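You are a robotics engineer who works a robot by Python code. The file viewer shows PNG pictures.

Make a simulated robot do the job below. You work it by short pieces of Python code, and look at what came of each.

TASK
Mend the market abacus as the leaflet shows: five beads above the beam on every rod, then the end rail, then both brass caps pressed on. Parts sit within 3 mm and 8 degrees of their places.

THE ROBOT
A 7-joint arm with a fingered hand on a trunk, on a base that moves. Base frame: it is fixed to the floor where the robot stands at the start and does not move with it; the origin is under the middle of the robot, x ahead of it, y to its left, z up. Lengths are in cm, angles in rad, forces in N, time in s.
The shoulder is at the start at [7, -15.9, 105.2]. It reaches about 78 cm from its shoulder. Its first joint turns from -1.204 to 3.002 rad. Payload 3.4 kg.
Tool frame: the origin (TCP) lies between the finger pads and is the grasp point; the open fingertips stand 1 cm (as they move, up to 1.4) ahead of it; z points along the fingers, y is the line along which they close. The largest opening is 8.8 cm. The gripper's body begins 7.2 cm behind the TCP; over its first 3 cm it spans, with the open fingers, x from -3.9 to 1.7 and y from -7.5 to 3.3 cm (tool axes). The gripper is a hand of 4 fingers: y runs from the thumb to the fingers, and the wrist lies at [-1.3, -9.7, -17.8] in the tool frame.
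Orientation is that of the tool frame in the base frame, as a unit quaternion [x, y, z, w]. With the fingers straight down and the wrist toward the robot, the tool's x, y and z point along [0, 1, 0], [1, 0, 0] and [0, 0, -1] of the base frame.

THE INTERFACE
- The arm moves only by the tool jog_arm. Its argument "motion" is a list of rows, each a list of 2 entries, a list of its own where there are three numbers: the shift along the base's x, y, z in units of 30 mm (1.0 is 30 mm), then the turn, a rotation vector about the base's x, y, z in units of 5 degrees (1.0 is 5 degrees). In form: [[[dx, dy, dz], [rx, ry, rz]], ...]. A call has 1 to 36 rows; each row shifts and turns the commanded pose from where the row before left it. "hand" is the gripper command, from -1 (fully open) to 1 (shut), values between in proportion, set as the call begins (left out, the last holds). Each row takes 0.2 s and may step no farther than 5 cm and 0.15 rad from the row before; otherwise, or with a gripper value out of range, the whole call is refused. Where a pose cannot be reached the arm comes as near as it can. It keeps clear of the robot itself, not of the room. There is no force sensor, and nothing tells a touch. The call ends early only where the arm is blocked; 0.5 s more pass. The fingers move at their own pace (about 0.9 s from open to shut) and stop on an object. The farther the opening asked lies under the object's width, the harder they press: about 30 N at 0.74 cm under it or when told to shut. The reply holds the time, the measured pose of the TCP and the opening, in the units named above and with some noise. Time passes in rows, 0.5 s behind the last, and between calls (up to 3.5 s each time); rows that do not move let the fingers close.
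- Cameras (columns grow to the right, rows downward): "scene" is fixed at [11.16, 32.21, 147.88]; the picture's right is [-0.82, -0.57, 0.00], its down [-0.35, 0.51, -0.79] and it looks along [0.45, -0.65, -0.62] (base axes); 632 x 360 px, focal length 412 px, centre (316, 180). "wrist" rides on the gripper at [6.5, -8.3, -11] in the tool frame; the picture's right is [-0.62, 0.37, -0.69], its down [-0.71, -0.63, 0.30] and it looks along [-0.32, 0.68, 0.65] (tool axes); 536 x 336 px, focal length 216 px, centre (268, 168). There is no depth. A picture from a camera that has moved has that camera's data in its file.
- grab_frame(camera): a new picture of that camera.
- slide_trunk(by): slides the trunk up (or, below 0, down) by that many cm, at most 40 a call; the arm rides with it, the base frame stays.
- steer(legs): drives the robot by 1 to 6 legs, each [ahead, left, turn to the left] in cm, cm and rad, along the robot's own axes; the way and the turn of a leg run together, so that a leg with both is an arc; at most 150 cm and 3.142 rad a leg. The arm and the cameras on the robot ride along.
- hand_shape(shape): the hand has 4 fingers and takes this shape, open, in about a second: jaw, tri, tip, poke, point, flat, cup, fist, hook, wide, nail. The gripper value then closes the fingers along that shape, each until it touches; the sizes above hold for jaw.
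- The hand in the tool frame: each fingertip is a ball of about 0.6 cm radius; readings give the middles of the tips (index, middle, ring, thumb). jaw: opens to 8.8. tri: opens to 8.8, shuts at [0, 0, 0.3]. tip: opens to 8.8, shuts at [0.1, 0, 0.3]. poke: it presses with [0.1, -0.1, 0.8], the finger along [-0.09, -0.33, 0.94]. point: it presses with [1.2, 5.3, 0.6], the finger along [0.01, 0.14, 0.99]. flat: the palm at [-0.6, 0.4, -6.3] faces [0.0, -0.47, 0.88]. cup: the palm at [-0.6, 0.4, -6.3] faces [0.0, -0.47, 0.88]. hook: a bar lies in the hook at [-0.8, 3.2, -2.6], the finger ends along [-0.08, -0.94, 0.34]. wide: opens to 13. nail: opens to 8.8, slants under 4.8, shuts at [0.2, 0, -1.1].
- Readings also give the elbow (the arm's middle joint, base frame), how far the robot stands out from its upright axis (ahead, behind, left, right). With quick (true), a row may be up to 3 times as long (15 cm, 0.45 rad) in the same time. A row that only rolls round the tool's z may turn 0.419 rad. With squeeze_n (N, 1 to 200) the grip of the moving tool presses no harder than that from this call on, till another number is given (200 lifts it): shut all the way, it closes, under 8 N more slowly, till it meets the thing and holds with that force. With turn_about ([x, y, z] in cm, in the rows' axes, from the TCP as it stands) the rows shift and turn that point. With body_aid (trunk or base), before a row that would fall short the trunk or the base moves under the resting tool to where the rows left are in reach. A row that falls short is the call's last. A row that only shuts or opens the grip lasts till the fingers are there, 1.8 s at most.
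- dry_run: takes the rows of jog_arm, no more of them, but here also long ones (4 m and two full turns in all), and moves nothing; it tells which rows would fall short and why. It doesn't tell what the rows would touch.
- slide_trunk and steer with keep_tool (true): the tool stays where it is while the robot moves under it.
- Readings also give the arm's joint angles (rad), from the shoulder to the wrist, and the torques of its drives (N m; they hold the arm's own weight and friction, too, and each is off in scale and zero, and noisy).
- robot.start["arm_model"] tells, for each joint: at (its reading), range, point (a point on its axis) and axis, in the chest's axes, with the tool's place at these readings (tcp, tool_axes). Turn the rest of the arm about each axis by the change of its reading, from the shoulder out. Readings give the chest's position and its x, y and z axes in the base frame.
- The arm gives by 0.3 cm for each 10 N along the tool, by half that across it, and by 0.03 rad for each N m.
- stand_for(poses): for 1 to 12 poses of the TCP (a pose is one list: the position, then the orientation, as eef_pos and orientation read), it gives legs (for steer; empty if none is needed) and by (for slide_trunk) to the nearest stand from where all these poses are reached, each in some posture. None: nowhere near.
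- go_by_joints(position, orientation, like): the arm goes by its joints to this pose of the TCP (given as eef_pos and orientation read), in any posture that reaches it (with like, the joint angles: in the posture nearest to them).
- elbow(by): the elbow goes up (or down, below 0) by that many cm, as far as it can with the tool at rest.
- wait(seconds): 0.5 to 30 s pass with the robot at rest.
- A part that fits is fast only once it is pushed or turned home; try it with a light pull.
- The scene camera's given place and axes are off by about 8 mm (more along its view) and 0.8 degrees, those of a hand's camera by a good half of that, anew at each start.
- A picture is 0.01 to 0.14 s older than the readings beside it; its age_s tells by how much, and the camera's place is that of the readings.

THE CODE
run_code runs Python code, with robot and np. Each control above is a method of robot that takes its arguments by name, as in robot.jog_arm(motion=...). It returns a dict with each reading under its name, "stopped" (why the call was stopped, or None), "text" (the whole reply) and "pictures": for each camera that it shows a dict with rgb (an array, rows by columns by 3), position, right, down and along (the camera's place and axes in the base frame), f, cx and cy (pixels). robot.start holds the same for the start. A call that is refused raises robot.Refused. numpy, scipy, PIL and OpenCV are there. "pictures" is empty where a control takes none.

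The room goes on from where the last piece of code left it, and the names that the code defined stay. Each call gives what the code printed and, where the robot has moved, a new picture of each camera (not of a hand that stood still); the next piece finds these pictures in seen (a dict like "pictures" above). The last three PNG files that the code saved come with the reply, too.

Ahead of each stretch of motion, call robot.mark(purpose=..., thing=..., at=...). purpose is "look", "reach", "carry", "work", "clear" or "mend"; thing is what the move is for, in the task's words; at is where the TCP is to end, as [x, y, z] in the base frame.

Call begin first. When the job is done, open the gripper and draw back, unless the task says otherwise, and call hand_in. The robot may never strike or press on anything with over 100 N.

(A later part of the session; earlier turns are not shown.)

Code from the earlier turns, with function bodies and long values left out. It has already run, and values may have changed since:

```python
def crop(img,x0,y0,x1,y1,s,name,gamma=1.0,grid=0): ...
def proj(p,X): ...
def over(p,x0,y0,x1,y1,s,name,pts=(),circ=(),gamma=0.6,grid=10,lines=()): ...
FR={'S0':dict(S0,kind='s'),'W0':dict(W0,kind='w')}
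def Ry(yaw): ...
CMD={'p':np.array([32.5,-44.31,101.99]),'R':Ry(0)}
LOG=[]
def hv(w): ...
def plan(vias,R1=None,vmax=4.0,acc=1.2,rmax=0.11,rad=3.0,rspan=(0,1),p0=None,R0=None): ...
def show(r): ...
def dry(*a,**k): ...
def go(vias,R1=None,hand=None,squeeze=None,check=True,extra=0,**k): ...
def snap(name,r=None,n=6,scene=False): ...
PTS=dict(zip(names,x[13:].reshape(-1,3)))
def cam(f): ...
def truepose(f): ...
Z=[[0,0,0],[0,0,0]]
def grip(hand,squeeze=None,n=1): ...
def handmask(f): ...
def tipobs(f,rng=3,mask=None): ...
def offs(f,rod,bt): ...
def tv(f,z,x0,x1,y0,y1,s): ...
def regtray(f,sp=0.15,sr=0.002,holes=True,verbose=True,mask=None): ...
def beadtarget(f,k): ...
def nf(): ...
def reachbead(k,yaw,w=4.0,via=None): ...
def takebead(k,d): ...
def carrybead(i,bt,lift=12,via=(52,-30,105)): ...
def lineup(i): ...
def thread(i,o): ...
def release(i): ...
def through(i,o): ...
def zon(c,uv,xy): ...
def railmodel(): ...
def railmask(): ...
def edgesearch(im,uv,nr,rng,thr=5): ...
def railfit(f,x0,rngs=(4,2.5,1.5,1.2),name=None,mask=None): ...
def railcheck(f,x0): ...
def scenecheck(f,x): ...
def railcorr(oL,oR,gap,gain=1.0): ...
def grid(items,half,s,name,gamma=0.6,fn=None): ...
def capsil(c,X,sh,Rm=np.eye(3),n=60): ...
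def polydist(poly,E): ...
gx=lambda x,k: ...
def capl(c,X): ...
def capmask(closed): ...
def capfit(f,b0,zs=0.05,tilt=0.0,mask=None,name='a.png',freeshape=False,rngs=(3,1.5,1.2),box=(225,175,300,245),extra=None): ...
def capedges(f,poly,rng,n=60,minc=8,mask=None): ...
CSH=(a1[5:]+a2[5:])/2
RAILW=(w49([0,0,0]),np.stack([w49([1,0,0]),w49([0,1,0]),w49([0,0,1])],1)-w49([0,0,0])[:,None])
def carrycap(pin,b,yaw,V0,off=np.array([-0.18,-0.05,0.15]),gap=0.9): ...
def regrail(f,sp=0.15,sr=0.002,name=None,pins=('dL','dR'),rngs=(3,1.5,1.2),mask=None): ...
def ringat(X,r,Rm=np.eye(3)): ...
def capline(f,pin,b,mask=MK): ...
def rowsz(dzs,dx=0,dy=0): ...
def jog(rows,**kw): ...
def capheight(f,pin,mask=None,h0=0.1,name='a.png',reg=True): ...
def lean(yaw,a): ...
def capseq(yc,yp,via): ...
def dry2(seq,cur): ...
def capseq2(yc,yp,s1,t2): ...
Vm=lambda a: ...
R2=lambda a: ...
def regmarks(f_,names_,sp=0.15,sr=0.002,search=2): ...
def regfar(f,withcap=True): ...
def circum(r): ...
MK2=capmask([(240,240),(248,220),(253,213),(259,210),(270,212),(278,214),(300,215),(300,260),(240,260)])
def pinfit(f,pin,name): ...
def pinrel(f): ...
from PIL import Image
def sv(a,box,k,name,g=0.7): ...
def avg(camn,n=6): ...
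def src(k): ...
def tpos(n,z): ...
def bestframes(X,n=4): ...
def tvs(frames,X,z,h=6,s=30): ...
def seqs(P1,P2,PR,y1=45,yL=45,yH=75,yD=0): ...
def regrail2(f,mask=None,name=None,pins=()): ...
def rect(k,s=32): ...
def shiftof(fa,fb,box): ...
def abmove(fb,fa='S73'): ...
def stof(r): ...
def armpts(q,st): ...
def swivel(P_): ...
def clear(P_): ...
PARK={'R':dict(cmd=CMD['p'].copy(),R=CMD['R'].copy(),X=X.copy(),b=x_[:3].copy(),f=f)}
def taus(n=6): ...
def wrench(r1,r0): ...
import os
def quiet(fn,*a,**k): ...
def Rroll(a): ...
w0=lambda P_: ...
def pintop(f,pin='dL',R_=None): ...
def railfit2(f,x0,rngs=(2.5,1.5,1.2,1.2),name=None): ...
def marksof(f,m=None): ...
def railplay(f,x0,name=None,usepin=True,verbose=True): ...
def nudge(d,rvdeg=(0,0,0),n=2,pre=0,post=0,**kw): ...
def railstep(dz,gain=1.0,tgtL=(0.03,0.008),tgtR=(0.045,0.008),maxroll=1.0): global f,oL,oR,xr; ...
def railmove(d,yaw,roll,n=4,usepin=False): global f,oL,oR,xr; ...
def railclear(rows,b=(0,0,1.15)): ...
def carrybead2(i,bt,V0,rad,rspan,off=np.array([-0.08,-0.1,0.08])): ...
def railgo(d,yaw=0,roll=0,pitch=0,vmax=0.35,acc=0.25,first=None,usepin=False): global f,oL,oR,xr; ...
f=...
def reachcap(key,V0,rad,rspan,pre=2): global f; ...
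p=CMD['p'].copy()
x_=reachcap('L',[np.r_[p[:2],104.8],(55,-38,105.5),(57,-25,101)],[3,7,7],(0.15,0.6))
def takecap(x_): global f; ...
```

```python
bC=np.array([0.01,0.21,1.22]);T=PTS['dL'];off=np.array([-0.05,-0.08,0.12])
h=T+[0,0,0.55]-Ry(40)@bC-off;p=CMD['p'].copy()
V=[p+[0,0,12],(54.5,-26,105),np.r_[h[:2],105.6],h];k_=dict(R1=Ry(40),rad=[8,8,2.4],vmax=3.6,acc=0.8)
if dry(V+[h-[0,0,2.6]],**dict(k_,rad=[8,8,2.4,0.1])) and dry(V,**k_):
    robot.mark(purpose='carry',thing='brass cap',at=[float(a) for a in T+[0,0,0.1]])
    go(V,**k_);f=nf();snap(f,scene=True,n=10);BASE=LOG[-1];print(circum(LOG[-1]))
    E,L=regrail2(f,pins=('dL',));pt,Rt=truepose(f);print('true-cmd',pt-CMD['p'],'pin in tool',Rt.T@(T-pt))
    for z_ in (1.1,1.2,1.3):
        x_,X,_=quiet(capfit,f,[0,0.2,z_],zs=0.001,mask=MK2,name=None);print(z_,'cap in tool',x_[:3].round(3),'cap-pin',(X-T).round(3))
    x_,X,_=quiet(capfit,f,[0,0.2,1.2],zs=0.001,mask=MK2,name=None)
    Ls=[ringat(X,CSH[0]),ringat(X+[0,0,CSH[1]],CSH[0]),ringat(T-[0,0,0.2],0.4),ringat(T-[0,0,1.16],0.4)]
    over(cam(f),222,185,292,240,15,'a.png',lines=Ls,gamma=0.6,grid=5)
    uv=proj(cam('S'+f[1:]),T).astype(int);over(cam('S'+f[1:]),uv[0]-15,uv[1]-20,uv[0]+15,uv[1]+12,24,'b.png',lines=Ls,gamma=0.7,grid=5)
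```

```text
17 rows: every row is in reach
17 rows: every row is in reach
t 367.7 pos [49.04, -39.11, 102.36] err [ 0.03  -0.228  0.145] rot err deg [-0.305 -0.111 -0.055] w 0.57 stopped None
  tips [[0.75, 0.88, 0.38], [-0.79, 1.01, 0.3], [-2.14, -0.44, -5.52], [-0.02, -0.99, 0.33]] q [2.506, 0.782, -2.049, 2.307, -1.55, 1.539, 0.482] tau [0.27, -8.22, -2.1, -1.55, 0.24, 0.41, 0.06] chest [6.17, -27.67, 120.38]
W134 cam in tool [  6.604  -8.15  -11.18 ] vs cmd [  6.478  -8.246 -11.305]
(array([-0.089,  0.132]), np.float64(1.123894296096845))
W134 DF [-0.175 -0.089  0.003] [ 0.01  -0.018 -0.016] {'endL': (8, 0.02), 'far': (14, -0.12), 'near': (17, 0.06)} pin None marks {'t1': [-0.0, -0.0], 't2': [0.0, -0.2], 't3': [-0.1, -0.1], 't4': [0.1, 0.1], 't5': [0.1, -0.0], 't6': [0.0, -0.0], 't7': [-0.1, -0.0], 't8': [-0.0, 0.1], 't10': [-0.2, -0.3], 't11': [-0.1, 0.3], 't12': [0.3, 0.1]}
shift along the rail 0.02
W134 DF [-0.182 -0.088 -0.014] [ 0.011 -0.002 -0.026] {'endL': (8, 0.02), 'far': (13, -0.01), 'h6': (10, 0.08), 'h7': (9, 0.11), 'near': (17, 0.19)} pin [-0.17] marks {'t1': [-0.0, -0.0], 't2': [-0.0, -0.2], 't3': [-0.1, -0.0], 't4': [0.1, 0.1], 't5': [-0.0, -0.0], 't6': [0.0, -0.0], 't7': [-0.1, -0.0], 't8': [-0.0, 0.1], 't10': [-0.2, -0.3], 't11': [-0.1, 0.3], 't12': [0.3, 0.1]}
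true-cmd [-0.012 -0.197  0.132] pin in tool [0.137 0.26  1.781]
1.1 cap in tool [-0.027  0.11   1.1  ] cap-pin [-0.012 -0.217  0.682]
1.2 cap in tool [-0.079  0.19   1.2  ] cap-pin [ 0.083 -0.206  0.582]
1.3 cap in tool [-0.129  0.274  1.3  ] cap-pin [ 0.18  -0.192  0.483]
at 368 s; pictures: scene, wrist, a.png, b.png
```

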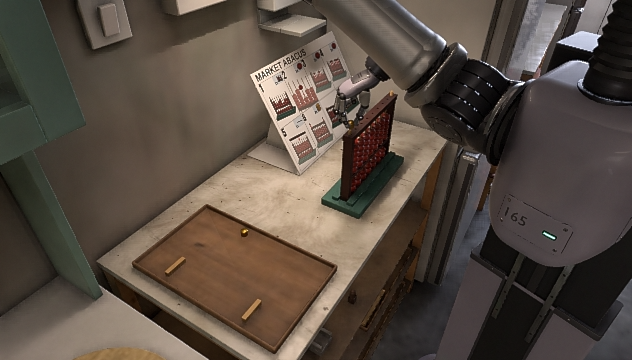

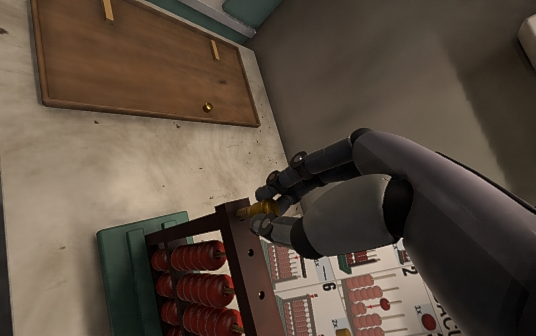

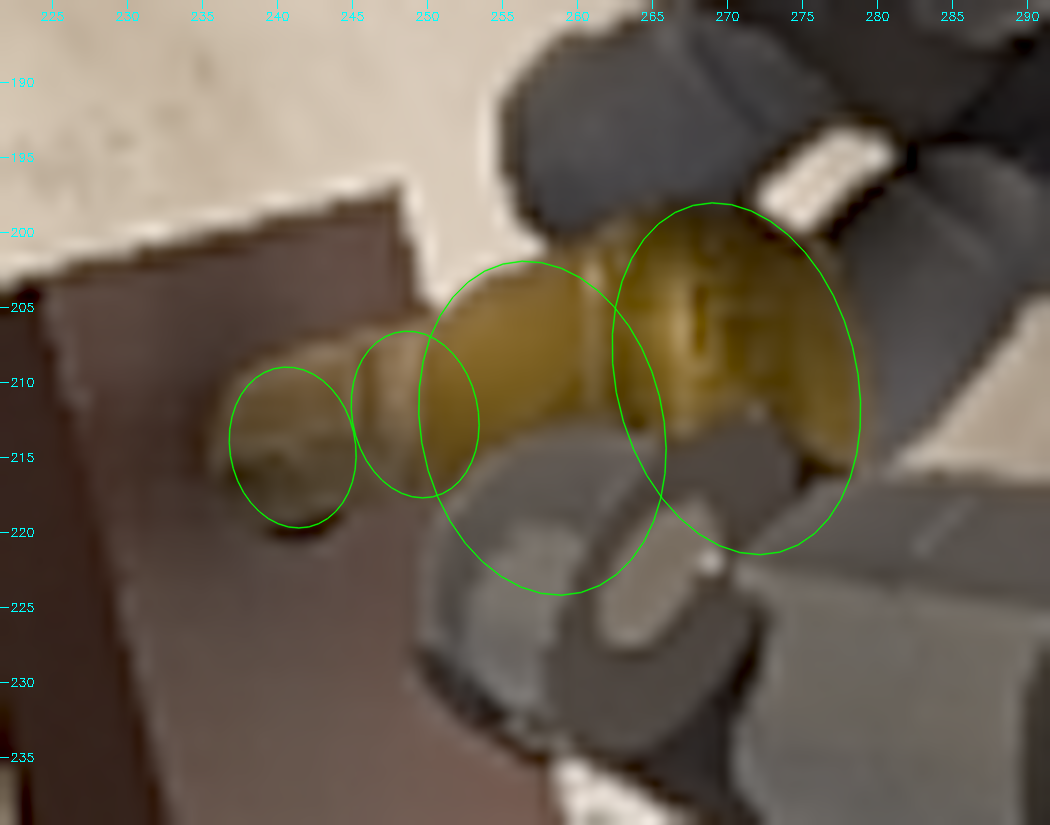

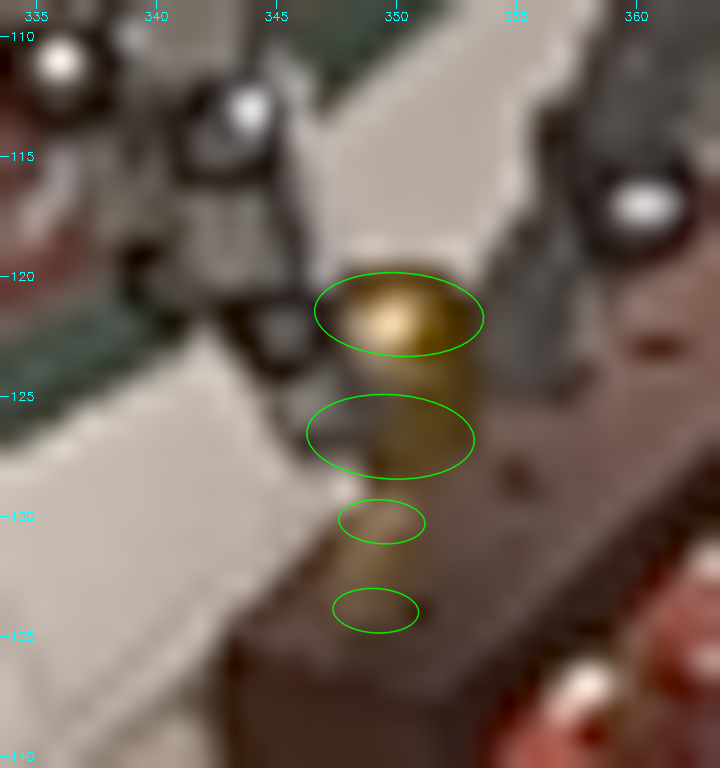

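```python
def capcheck(pin,zs=(1.1,1.16,1.22),scene=True,zshow=1.16,mask=None):
    global f
    T=PTS[pin];f0=f;f=nf();quiet(snap,f,scene=scene,n=10);print('fingers',circum(LOG[-1]))
    E,L=quiet(regrail2,f,pins=(pin,));pt,Rt=truepose(f);print('true-cmd',(pt-CMD['p']).round(3),'pin in tool',(Rt.T@(T-pt)).round(3));wrench(LOG[-1],BASE)
    for z_ in zs:
        x_,X,_=quiet(capfit,f,[0,0.2,z_],zs=0.001,mask=MK2,name=None);print(z_,'cap in tool',x_[:3].round(3),'cap-pin',(X-T).round(3))
    x_,X,_=quiet(capfit,f,[0,0.2,zshow],zs=0.001,mask=MK2,name=None)
    Ls=[ringat(X,CSH[0]),ringat(X+[0,0,CSH[1]],CSH[0]),ringat(T-[0,0,0.2],0.4),ringat(T-[0,0,1.16],0.4)]
    over(cam(f),222,185,292,240,15,'a.png',lines=Ls,gamma=0.6,grid=5)
    if scene:
        cS_=cam('S'+f[1:]);uv=proj(cS_,T).astype(int);A1=over(cS_,uv[0]-12,uv[1]-15,uv[0]+12,uv[1]+10,24,'b.png',lines=Ls,gamma=0.7,grid=5)
        X0=np.r_[T[:2],RAILW[0][2]+0.07];A2=over(cam('S73'),uv[0]-12,uv[1]-15,uv[0]+12,uv[1]+10,24,'b.png',lines=[ringat(X0,CSH[0]),ringat(X0+[0,0,CSH[1]],CSH[0])],gamma=0.7,grid=5)
        Image.fromarray(np.hstack([A1,A2])).save('b.png')
    return X-T
go([CMD['p']+[-0.045,0.21,-0.45]],vmax=0.25,acc=0.2)
o=capcheck('dL')
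```

```text
t 368.9 pos [49.01, -38.73, 102.04] err [ 0.045 -0.058  0.275] rot err deg [-0.305 -0.111 -0.055] w 0.59 stopped None
  tips [[0.75, 0.88, 0.38], [-0.79, 1.01, 0.3], [-2.14, -0.44, -5.52], [-0.12, -1.0, 0.28]] q [2.506, 0.782, -2.032, 2.318, -1.538, 1.525, 0.473] tau [1.14, -7.62, -2.03, -1.76, 0.26, 0.44, -0.01] chest [6.17, -27.67, 120.38]
fingers (array([-0.089,  0.127]), np.float64(1.1274069934087954))
true-cmd [ 0.01  -0.116  0.1  ] pin in tool [-0.105  0.09   1.3  ]
force by the hand [ 0.6  0.2 -0.9] sd [0.6 0.6 1.3] res [ 1.1  0.8 -0.4 -0.4 -0.4  0.5 -1.6]
1.1 cap in tool [-0.025  0.105  1.1  ] cap-pin [-0.04   0.072  0.2  ]
1.16 cap in tool [-0.033  0.143  1.16 ] cap-pin [-0.006  0.089  0.14 ]
1.22 cap in tool [-0.092  0.193  1.22 ] cap-pin [0.07  0.076 0.08 ]
at 369 s; pictures: scene, wrist, a.png, b.png
```

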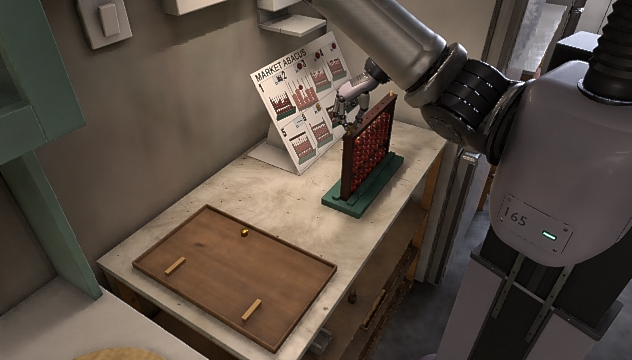

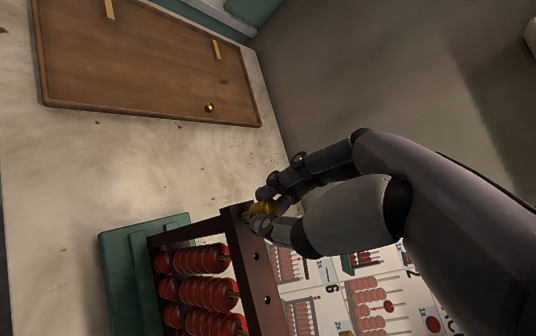

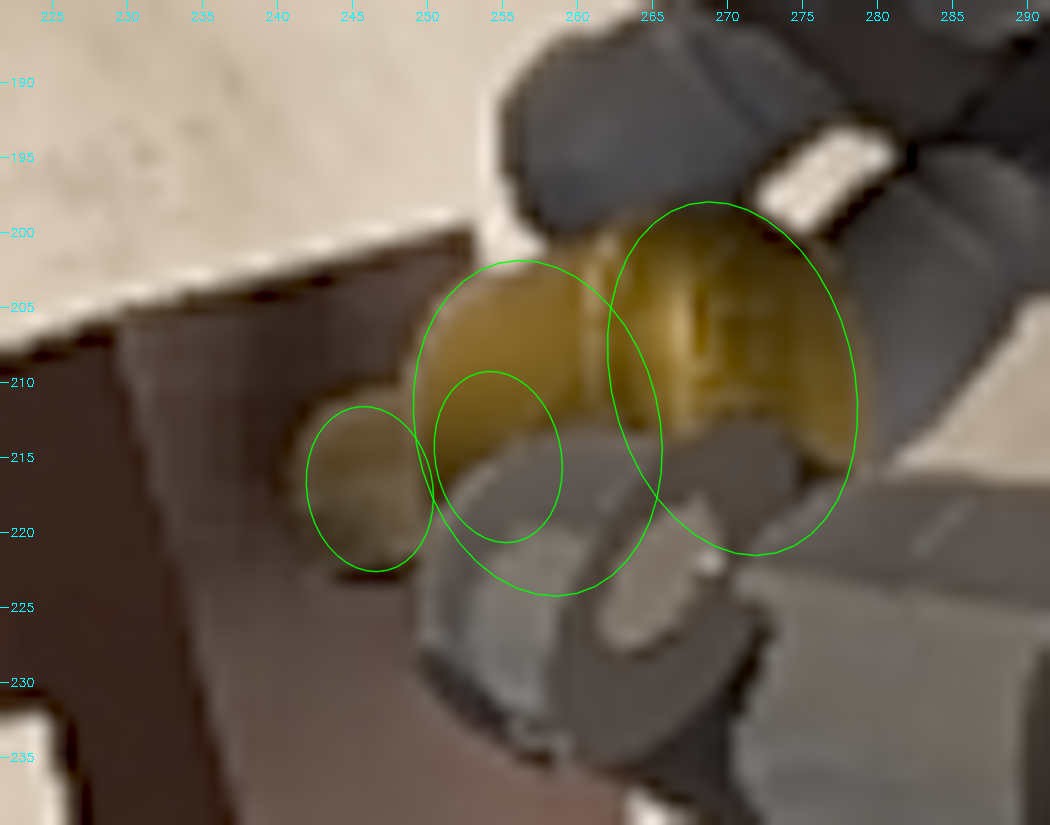

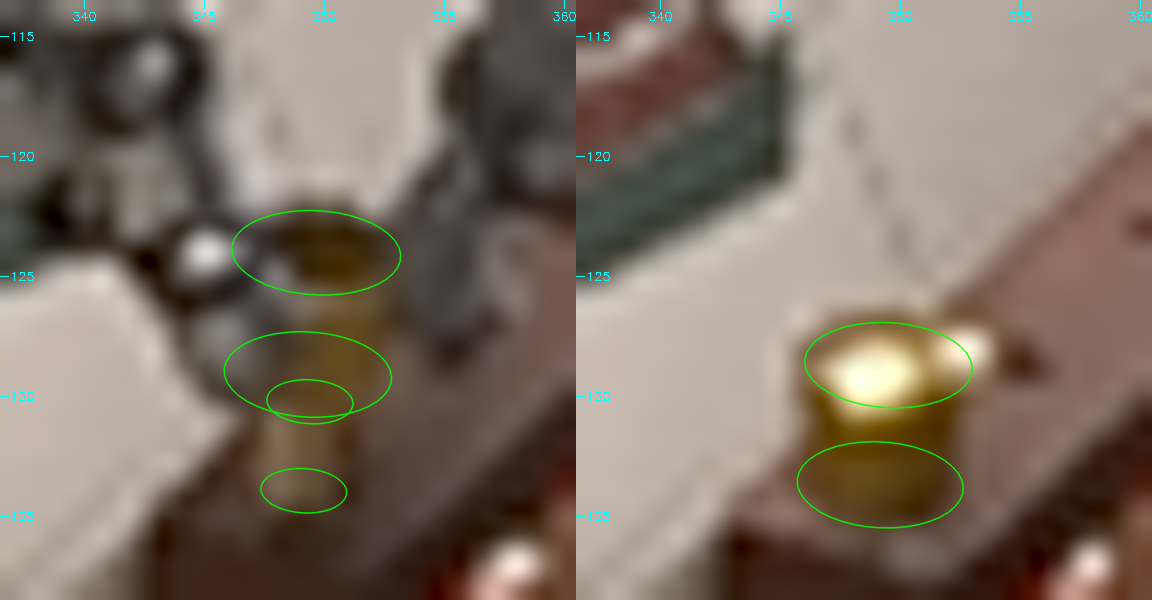

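```python
p=CMD['p'].copy();go([p+[0.01,-0.055,-0.04],p+[0.01,-0.055,-0.52]],vmax=0.18,acc=0.12,rad=0.02)
o=capcheck('dL',scene=False);os.path.exists('b.png') and os.remove('b.png')
```

```text
t 370.3 pos [49.17, -38.83, 101.45] err [ 0.195 -0.103  0.205] rot err deg [-0.305 -0.111 -0.055] w 0.76 stopped None
  tips [[0.85, 0.74, 0.31], [-0.79, 1.01, 0.3], [-2.14, -0.44, -5.52], [-0.12, -1.04, 0.07]] q [2.512, 0.796, -2.023, 2.314, -1.527, 1.52, 0.459] tau [1.19, -7.56, -2.05, -1.55, 0.29, 0.27, -0.02] chest [6.17, -27.66, 120.38]
fingers (array([-0.097,  0.102]), np.float64(1.1421406646085603))
true-cmd [-0.015 -0.132  0.144] pin in tool [-0.063  0.146  0.824]
force by the hand [ 0.6 -0.3 -1.8] sd [0.6 0.6 1.3] res [ 1.2  0.5 -0.5  0.1 -0.2  0.4 -1.3]
1.1 cap in tool [-0.041  0.096  1.1  ] cap-pin [-0.051 -0.017 -0.276]
1.16 cap in tool [-0.086  0.165  1.16 ] cap-pin [ 0.03  -0.008 -0.336]
1.22 cap in tool [-0.128  0.214  1.22 ] cap-pin [ 0.095 -0.009 -0.396]
at 370 s; pictures: scene, wrist, a.png
```

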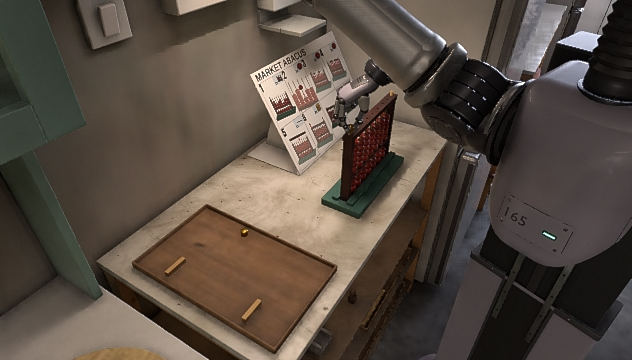

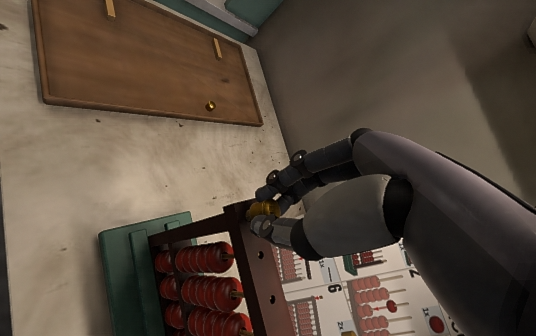

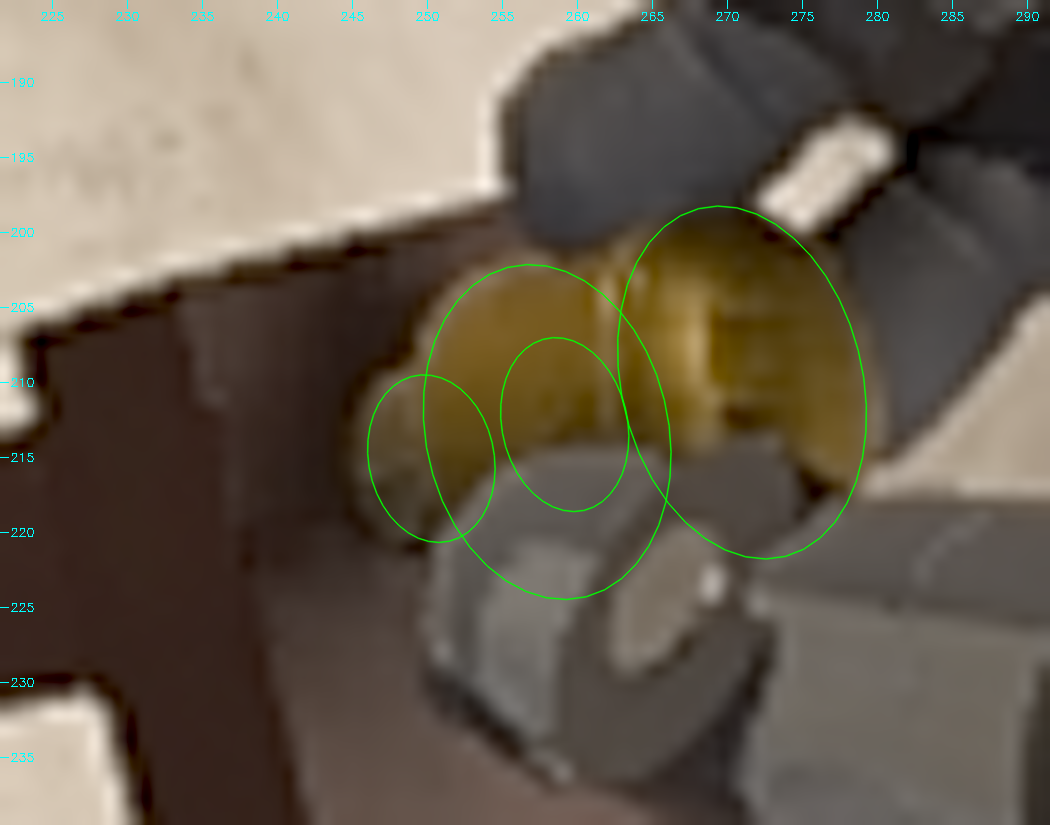

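```python
robot.mark(purpose='work',thing='brass cap',at=[float(a) for a in CMD['p']+[0,0,-0.8]])
jog(rowsz([-0.2,-0.3,-0.35,-0.32,-0.22,-0.13])+[Z],hand=1,squeeze_n=15)
f=nf();snap(f,n=8);wrench(LOG[-1],BASE);quiet(regrail2,f);pt,Rt=truepose(f);print('true',pt,'true-cmd',pt-CMD['p'],circum(LOG[-1]))
capheight(f,'dL',MK2,reg=False)
```

```text
t 371.8 pos [49.09, -38.89, 100.55] err [ 0.115 -0.163  0.825] rot err deg [-0.45  -0.422 -0.055] w 0.74 stopped None
  tips [[0.85, 0.74, 0.31], [-0.79, 1.01, 0.3], [-2.14, -0.44, -5.52], [-0.12, -1.04, 0.07]] q [2.52, 0.82, -1.997, 2.309, -1.497, 1.501, 0.438] tau [2.21, -4.45, -0.48, -0.99, -0.19, -0.84, -0.05] chest [6.04, -27.45, 120.47]
W137 cam in tool [  6.755  -8.261 -10.898] vs cmd [  6.681  -8.277 -11.645]
force by the hand [ -0.1  -0.5 -12.8] sd [0.6 0.6 1.3] res [ 1.8  1.  -0.7 -1.  -0.3  0.1 -0.1]
true [ 49.007 -38.845 100.393] true-cmd [ 0.031 -0.118  0.668] (array([-0.097,  0.102]), np.float64(1.1421406646085603))
cap over rail [ 0.001  0.076 -0.003] n 37 rms 1.97
at 372 s; pictures: scene, wrist, a.png
```

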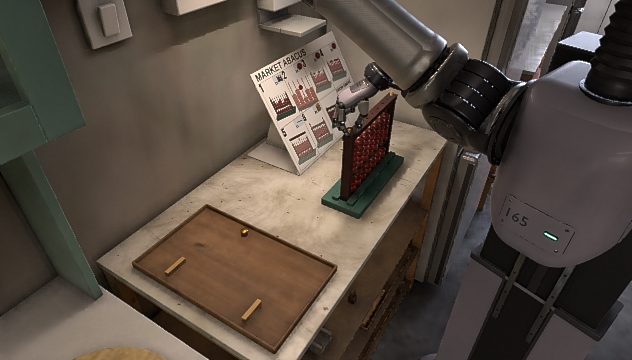

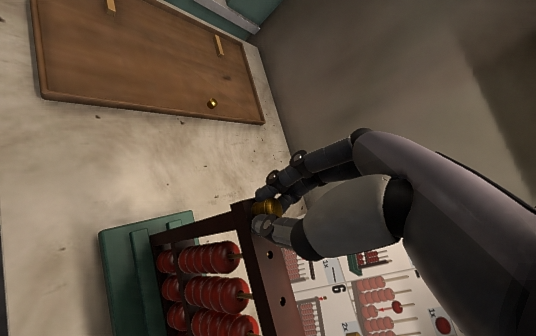

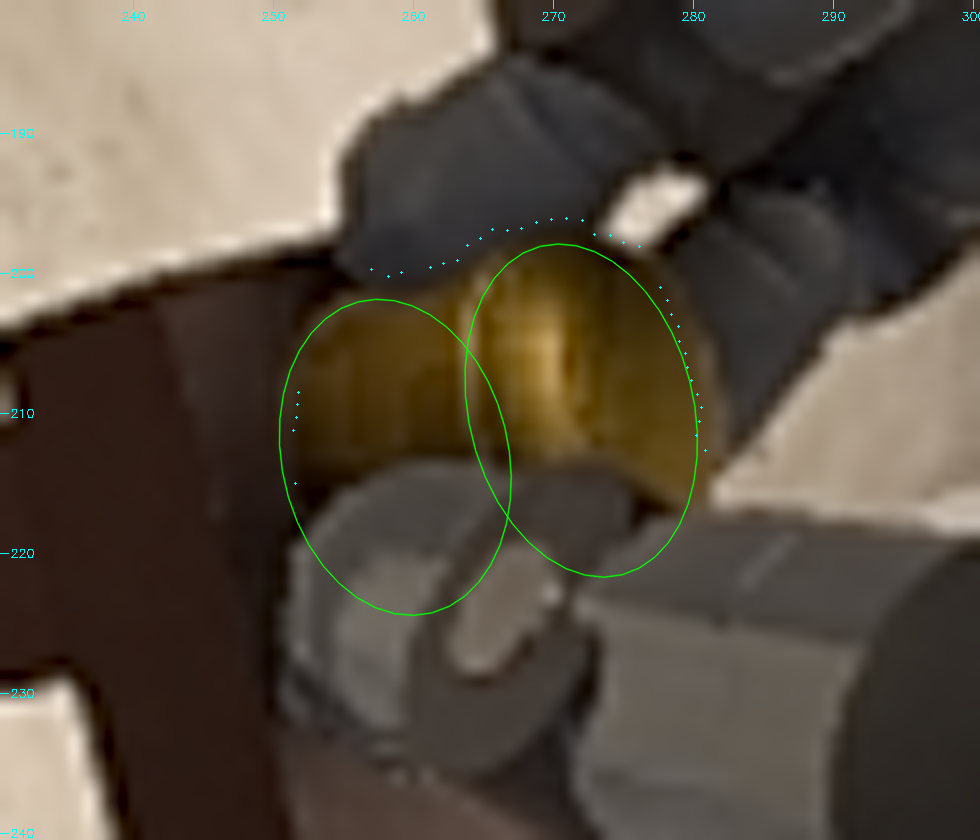

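```python
jog(rowsz([0.3,0.3,0.25,0.2,0.15]),hand=1,squeeze_n=2)
f=nf();snap(f,n=8);wrench(LOG[-1],BASE);quiet(regrail2,f);pt,Rt=truepose(f);print('true',pt,'true-cmd',pt-CMD['p'],circum(LOG[-1]))
capheight(f,'dL',MK2,reg=False,name='b.png')
```

```text
t 373.5 pos [49.17, -38.79, 100.79] err [ 0.195 -0.063 -0.135] rot err deg [-0.311  0.145 -0.158] w 0.74 stopped None
  tips [[0.71, 1.03, 0.38], [-0.84, 1.13, 0.39], [-2.09, -0.51, -4.95], [-0.01, -1.18, 0.3]] q [2.512, 0.808, -2.011, 2.314, -1.515, 1.515, 0.45] tau [-0.49, -9.85, -3.12, -1.96, 0.48, 0.79, 0.08] chest [6.16, -27.62, 120.46]
W138 cam in tool [  6.686  -8.342 -11.242] vs cmd [  6.564  -8.154 -11.135]
force by the hand [-0.1 -0.7  5.6] sd [0.6 0.6 1.3] res [-0.4 -0.6  0.2  0.3  0.  -0.1 -0. ]
true [ 49.008 -38.853 100.899] true-cmd [ 0.032 -0.126 -0.026] (array([-0.129,  0.081]), np.float64(1.2668402566344488))
cap over rail [-0.     0.002  0.07 ] n 35 rms 2.21
at 373 s; pictures: scene, wrist, b.png
```

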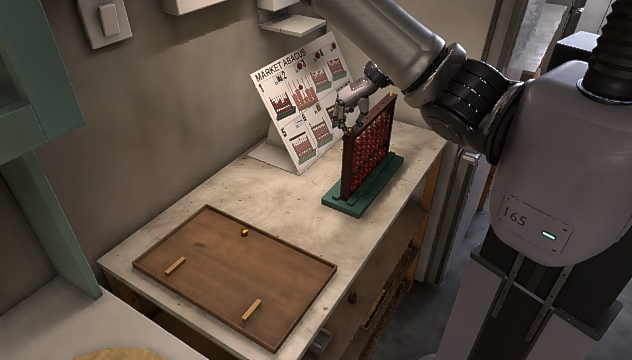

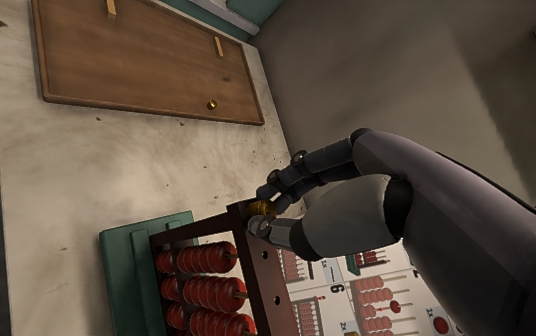

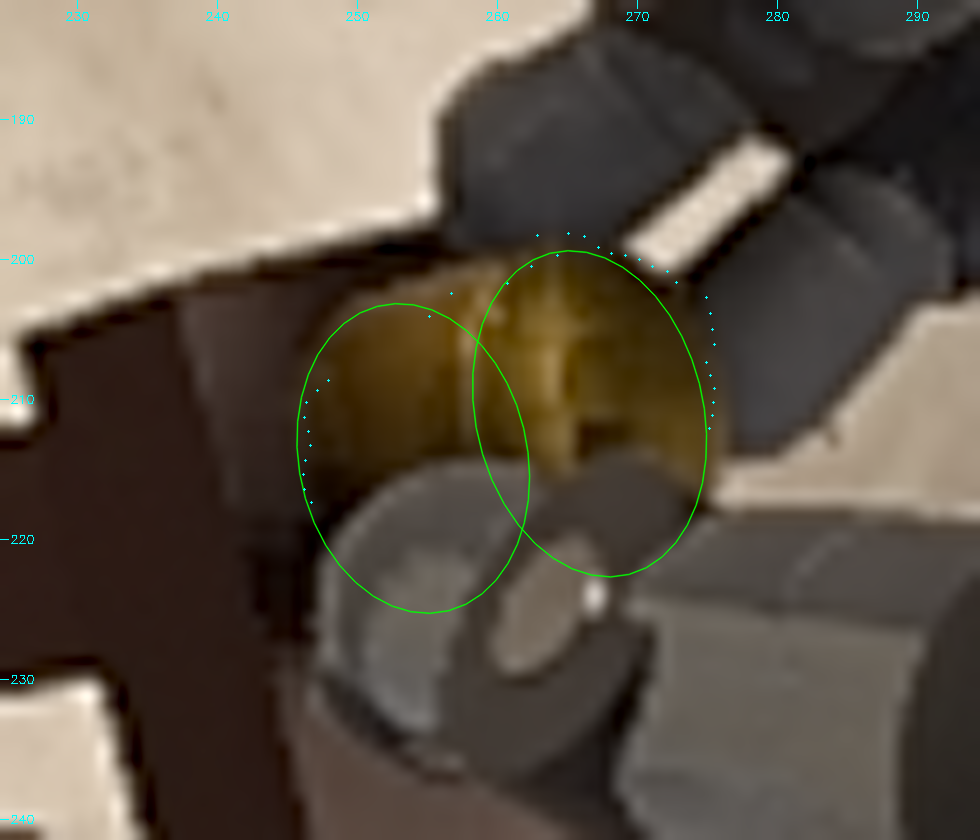

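```python
p=CMD['p'].copy()
x_=reachcap('R',[np.r_[p[:2],105.0],(58,-25,103)],[2.5,8],(0.15,0.6),pre=1)
A1=crop(FR['S'+f[1:]]['rgb'],337,116,361,141,20,'b.png',0.7,5);A2=crop(FR['S73']['rgb'],337,116,361,141,20,'b.png',0.7,5);Image.fromarray(np.hstack([A1,A2])).save('b.png')
abmove('S'+f[1:])
```

```text
16 every row is in reach
t 378.3 pos [63.06, -16.19, 82.02] err [ 0.11 -0.17 -0.09] rot err deg [-0.36   0.041 -0.158] w 3.44 stopped None
  tips [[0.66, 2.43, 0.33], [-0.75, 2.42, 0.25], [-2.11, -0.57, -4.71], [-0.04, -2.44, 0.27]] q [1.925, 0.707, -0.77, 1.855, -0.763, 0.89, 0.649] tau [8.42, -3.26, -1.31, -1.23, 0.36, 0.39, 0.02] chest [6.24, -27.61, 120.48]
W139 cam in tool [  6.675  -8.155 -11.102] vs cmd [  6.545  -8.111 -11.02 ]
W139 cap in tool [ 0.294 -0.169  3.33 ] tilt deg [-0.  0.] shape [0.775 1.288 0.315] n 78 rms 0.74 world [ 62.797 -16.101  78.7  ]
abacus shift px {'Lcap': [0.02, 0.02], 'Rtop': [0.05, 0.36], 'baseL': [0.04, 0.01], 'baseR': [0.02, 0.02]}
at 378 s; pictures: scene, wrist, a.png, b.png
```

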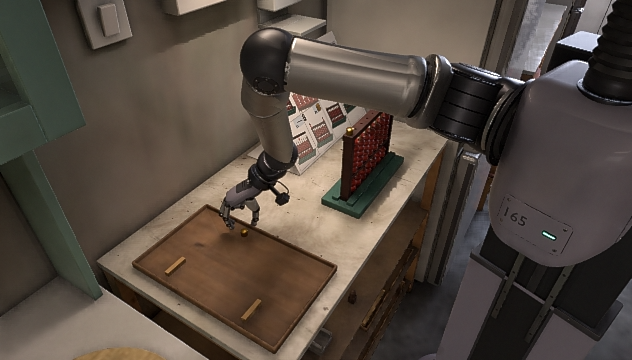

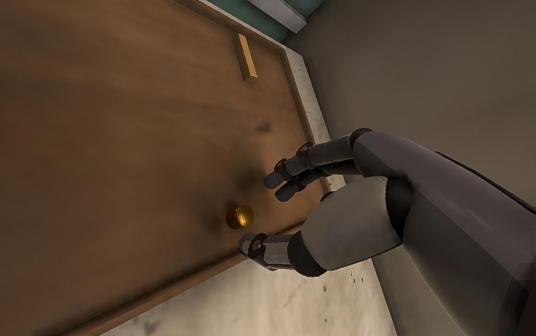

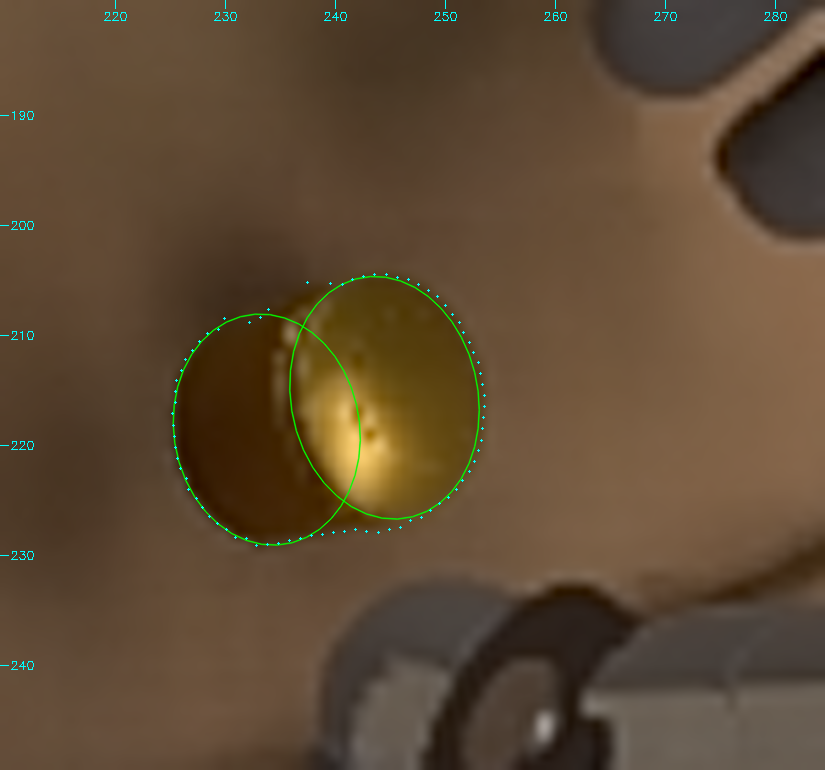

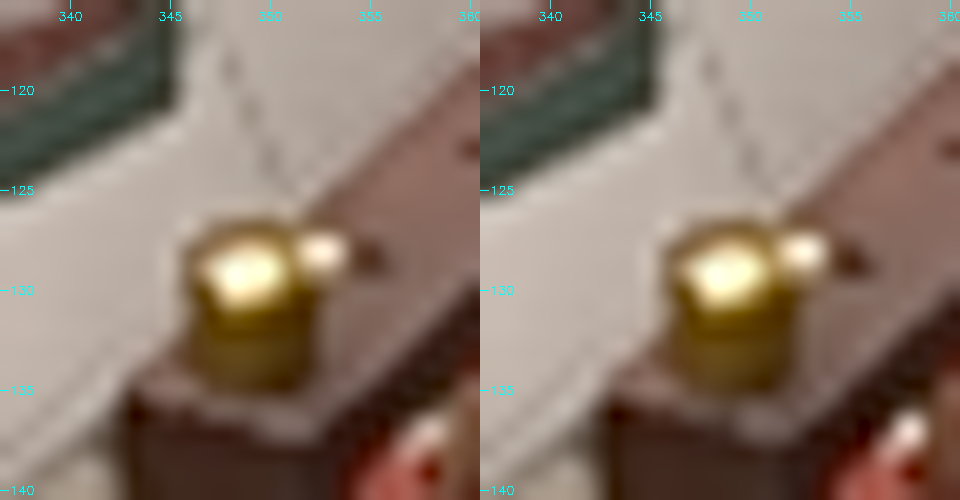

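```python
xf,_,_=capfit(f,[0.2,-0.05,3.45],zs=1,name=None)
x_,_,_=capfit(f,[0.2,-0.05,3.45],zs=0.001,name=None)
x_=x_.copy();x_[2]+=0.05
xc=takecap(x_)
```

```text
W139 cap in tool [ 0.328 -0.209  3.264] tilt deg [-0.  0.] shape [0.775 1.288 0.315] n 79 rms 0.72 world [ 62.745 -16.101  78.766]
W139 cap in tool [ 0.233 -0.098  3.45 ] tilt deg [0. 0.] shape [0.775 1.288 0.315] n 78 rms 0.9 world [ 62.891 -16.104  78.58 ]
t 379.7 pos [62.7, -16.08, 79.9] err [ 0.036 -0.124  0.07 ] rot err deg [-0.36   0.041 -0.158] w 3.44 stopped None
  tips [[0.66, 2.43, 0.33], [-0.75, 2.42, 0.25], [-2.11, -0.57, -4.71], [-0.04, -2.44, 0.27]] q [1.852, 0.74, -0.689, 1.812, -0.716, 0.887, 0.607] tau [8.24, -2.79, -1.2, -1.16, 0.32, 0.31, -0.01] chest [6.25, -27.61, 120.48]
W140 cam in tool [  6.686  -8.12  -11.002] vs cmd [  6.638  -8.103 -11.08 ]
W140 cap in tool [-0.061  0.072  1.21 ] tilt deg [-0.  0.] shape [0.775 1.288 0.315] n 67 rms 1.0 world [ 62.876 -16.097  78.608]
W140 cap in tool [-0.067  0.08   1.22 ] tilt deg [-0.  0.] shape [0.775 1.288 0.315] n 67 rms 0.99 world [ 62.886 -16.098  78.598]
t 381.8 pos [62.68, -16.07, 79.89] err [ 0.016 -0.114  0.06 ] rot err deg [-0.36   0.041 -0.158] w 0.71 stopped None
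  tips [[0.71, 0.79, 0.25], [-0.73, 0.88, 0.34], [-2.04, -0.56, -5.14], [0.08, -1.22, 0.24]] q [1.852, 0.74, -0.688, 1.812, -0.716, 0.887, 0.607] tau [9.51, -3.24, -1.67, -0.79, 0.23, 0.42, 0.05] chest [6.24, -27.61, 120.48]
W141 cam in tool [  6.671  -8.119 -11.002] vs cmd [  6.644  -8.111 -11.07 ]
(array([-0.067, -0.07 ]), np.float64(1.1589821379586953))
W141 cap in tool [-0.019 -0.073  1.205] tilt deg [0. 0.] shape [0.775 1.288 0.315] n 32 rms 1.22 world [ 62.729 -16.156  78.604]
at 382 s; pictures: scene, wrist, b.png, a.png
```

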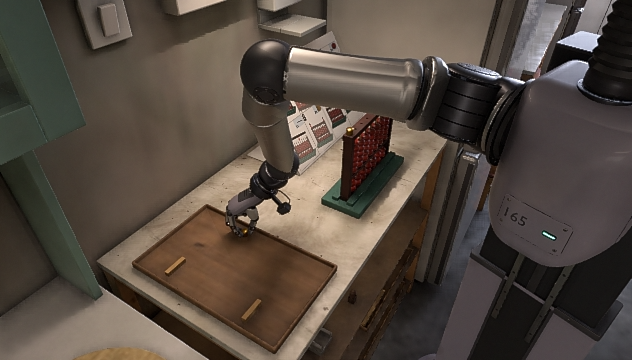

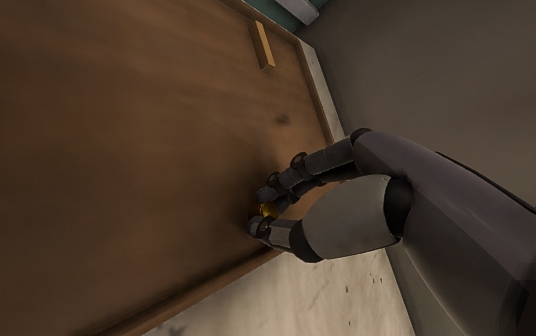

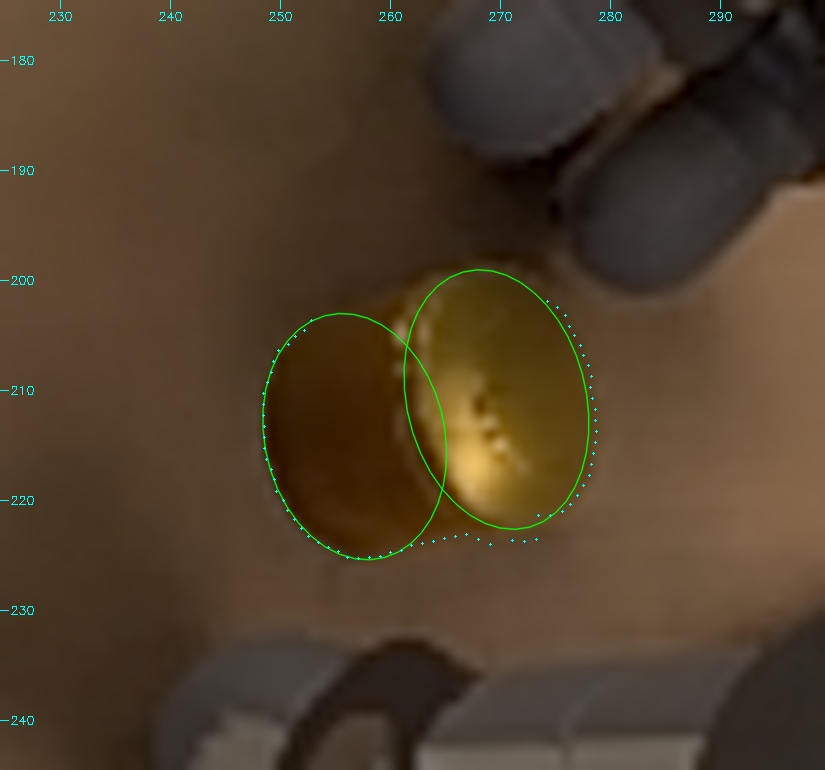

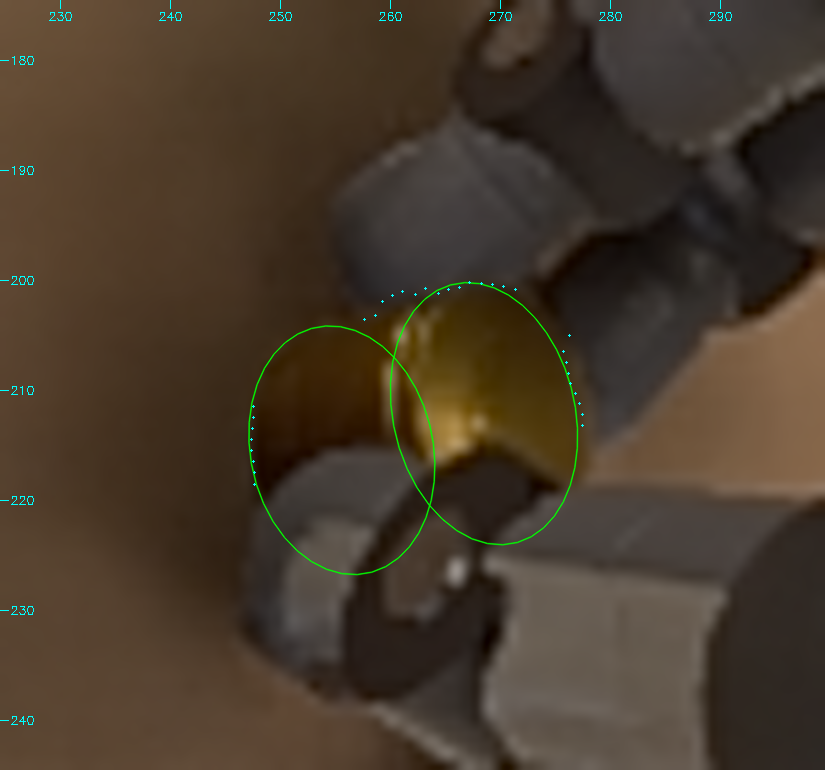

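```python
bC=np.array([-0.04,-0.03,1.2]);T=PTS['dR'];off=np.array([-0.06,-0.05,0.05])
h=T+[0,0,0.6]-Ry(0)@bC-off;p=CMD['p'].copy()
V=[p+[0,0,12],(60,-27,104.5),(55,-47,106),np.r_[h[:2],105.6],h];k_=dict(R1=Ry(0),rad=[8,8,7,2.4],rspan=(0.35,0.85),vmax=3.6,acc=0.8)
if dry(V+[h-[0,0,2.6]],**dict(k_,rad=[8,8,7,2.4,0.1],rspan=(0.34,0.82))) and dry(V,**k_):
    robot.mark(purpose='carry',thing='brass cap',at=[float(a) for a in T+[0,0,0.1]])
    go(V,**k_);BASE=LOG[-1]
    o=capcheck('dR',zs=(1.1,1.2,1.3),scene=False,zshow=1.2)
    pr=pinfit(f,'dR','b.png')
```

```text
24 rows: every row is in reach
23 rows: every row is in reach
t 387.7 pos [50.31, -62.37, 102.38] err [ 0.109 -0.186  0.067] rot err deg [-0.162  0.    -0.405] w 0.72 stopped None
  tips [[0.83, 0.66, 0.31], [-0.78, 0.83, 0.34], [-2.05, -0.33, -5.61], [0.15, -1.18, 0.27]] q [2.536, 1.574, -2.543, 1.705, -0.96, 1.81, 1.248] tau [-6.24, -10.79, -3.94, -0.08, 0.42, 0.21, 0.02] chest [6.23, -27.71, 120.2]
fingers (array([-0.06 , -0.057]), np.float64(1.1425413767502433))
true-cmd [-0.013 -0.035  0.009] pin in tool [-0.047 -0.074  1.76 ]
force by the hand [0. 0. 0.] sd [0.7 0.4 1. ] res [0. 0. 0. 0. 0. 0. 0.]
1.1 cap in tool [ 0.014 -0.055  1.1  ] cap-pin [0.02  0.064 0.659]
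1.2 cap in tool [-0.045  0.031  1.2  ] cap-pin [0.106 0.004 0.56 ]
1.3 cap in tool [-0.104  0.118  1.3  ] cap-pin [ 0.192 -0.056  0.46 ]
W142 dR pin minus map [-0.012 -0.007  0.405] n 23 rms 0.91
at 388 s; pictures: scene, wrist, a.png, b.png
```

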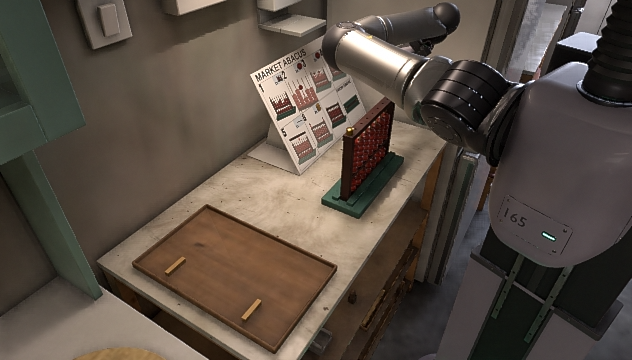

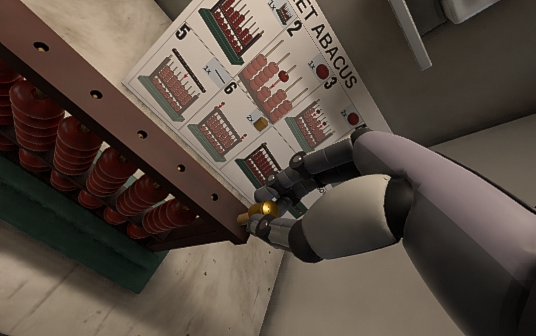

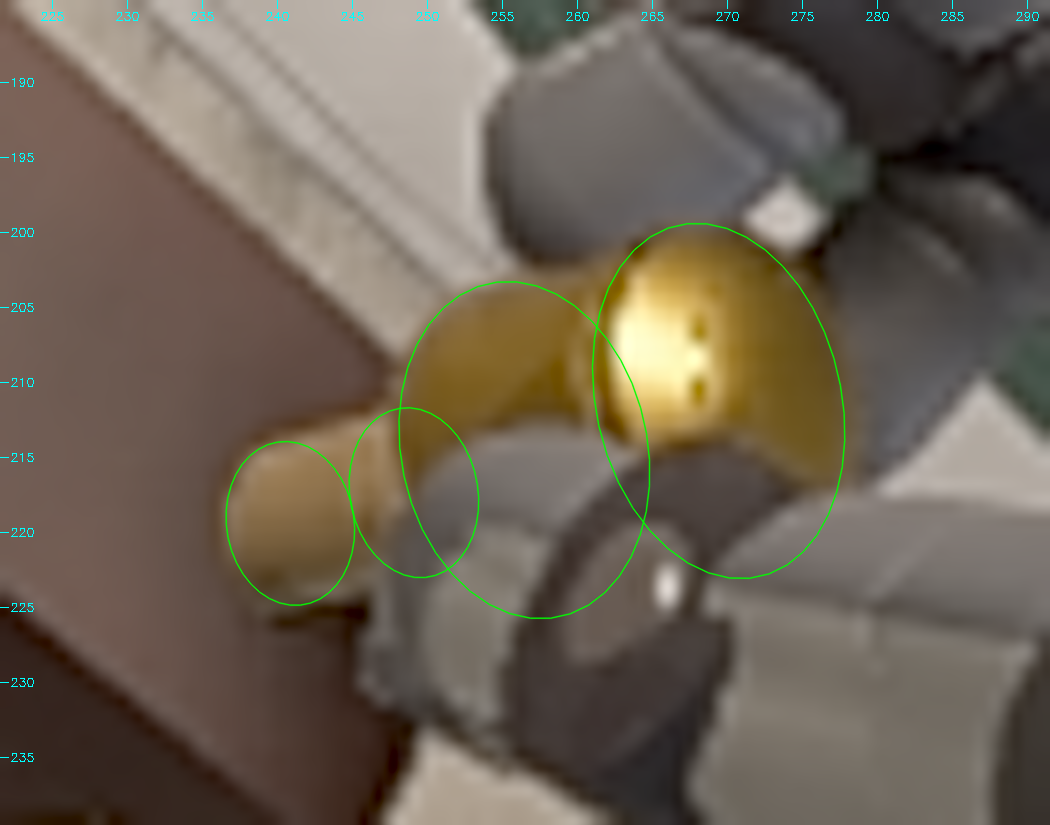

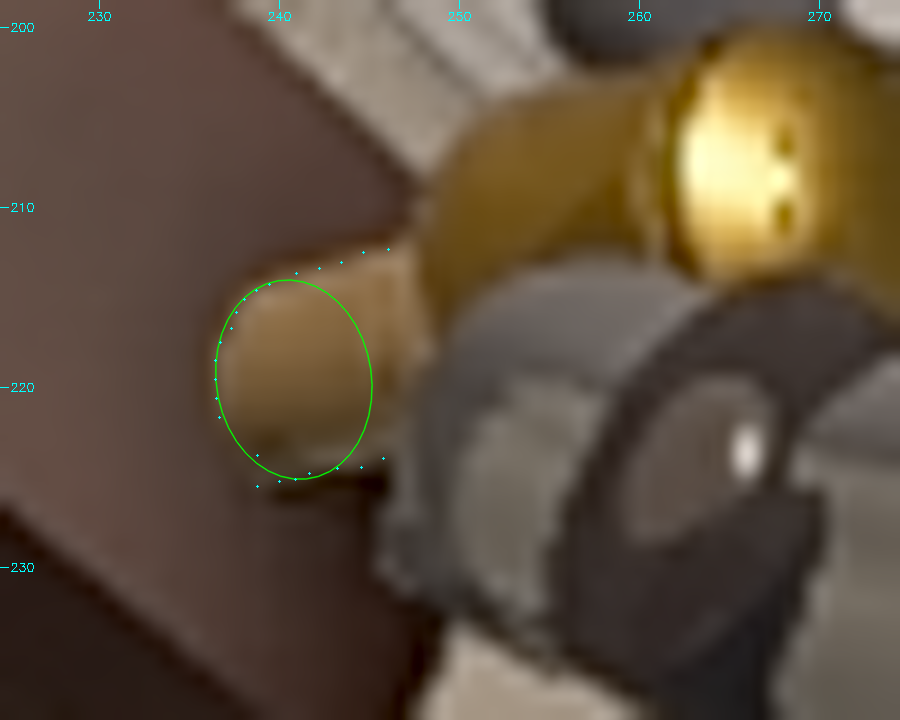

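```python
import inspect
go([CMD['p']+np.array([-0.05,-0.02,-0.45])],vmax=0.25,acc=0.2)
capcheck('dR',zs=(1.1,1.15,1.2),scene=True)
```

```text
t 389.0 pos [50.28, -62.34, 102.09] err [ 0.129 -0.136  0.227] rot err deg [-0.081 -0.081 -0.405] w 0.71 stopped None
  tips [[0.83, 0.66, 0.31], [-0.71, 0.82, 0.39], [-2.05, -0.33, -5.61], [0.09, -1.12, 0.26]] q [2.541, 1.574, -2.536, 1.705, -0.96, 1.801, 1.241] tau [-6.73, -10.81, -3.66, -0.07, 0.48, 0.2, 0.05] chest [6.23, -27.71, 120.2]
fingers (array([-0.02, -0.03]), np.float64(1.0951122439585286))
true-cmd [ 0.02  -0.008  0.079] pin in tool [-0.057 -0.055  1.38 ]
force by the hand [ 0.4 -0.  -0.2] sd [0.7 0.4 1. ] res [-0.8  0.1  0.6  0.3  0.1 -0.2  0.7]
1.1 cap in tool [ 0.006 -0.067  1.1  ] cap-pin [-0.011  0.064  0.28 ]
1.15 cap in tool [-0.027 -0.022  1.15 ] cap-pin [0.033 0.031 0.23 ]
1.2 cap in tool [-0.056  0.02   1.2  ] cap-pin [0.075 0.001 0.18 ]
at 389 s; pictures: scene, wrist, a.png, b.png
```

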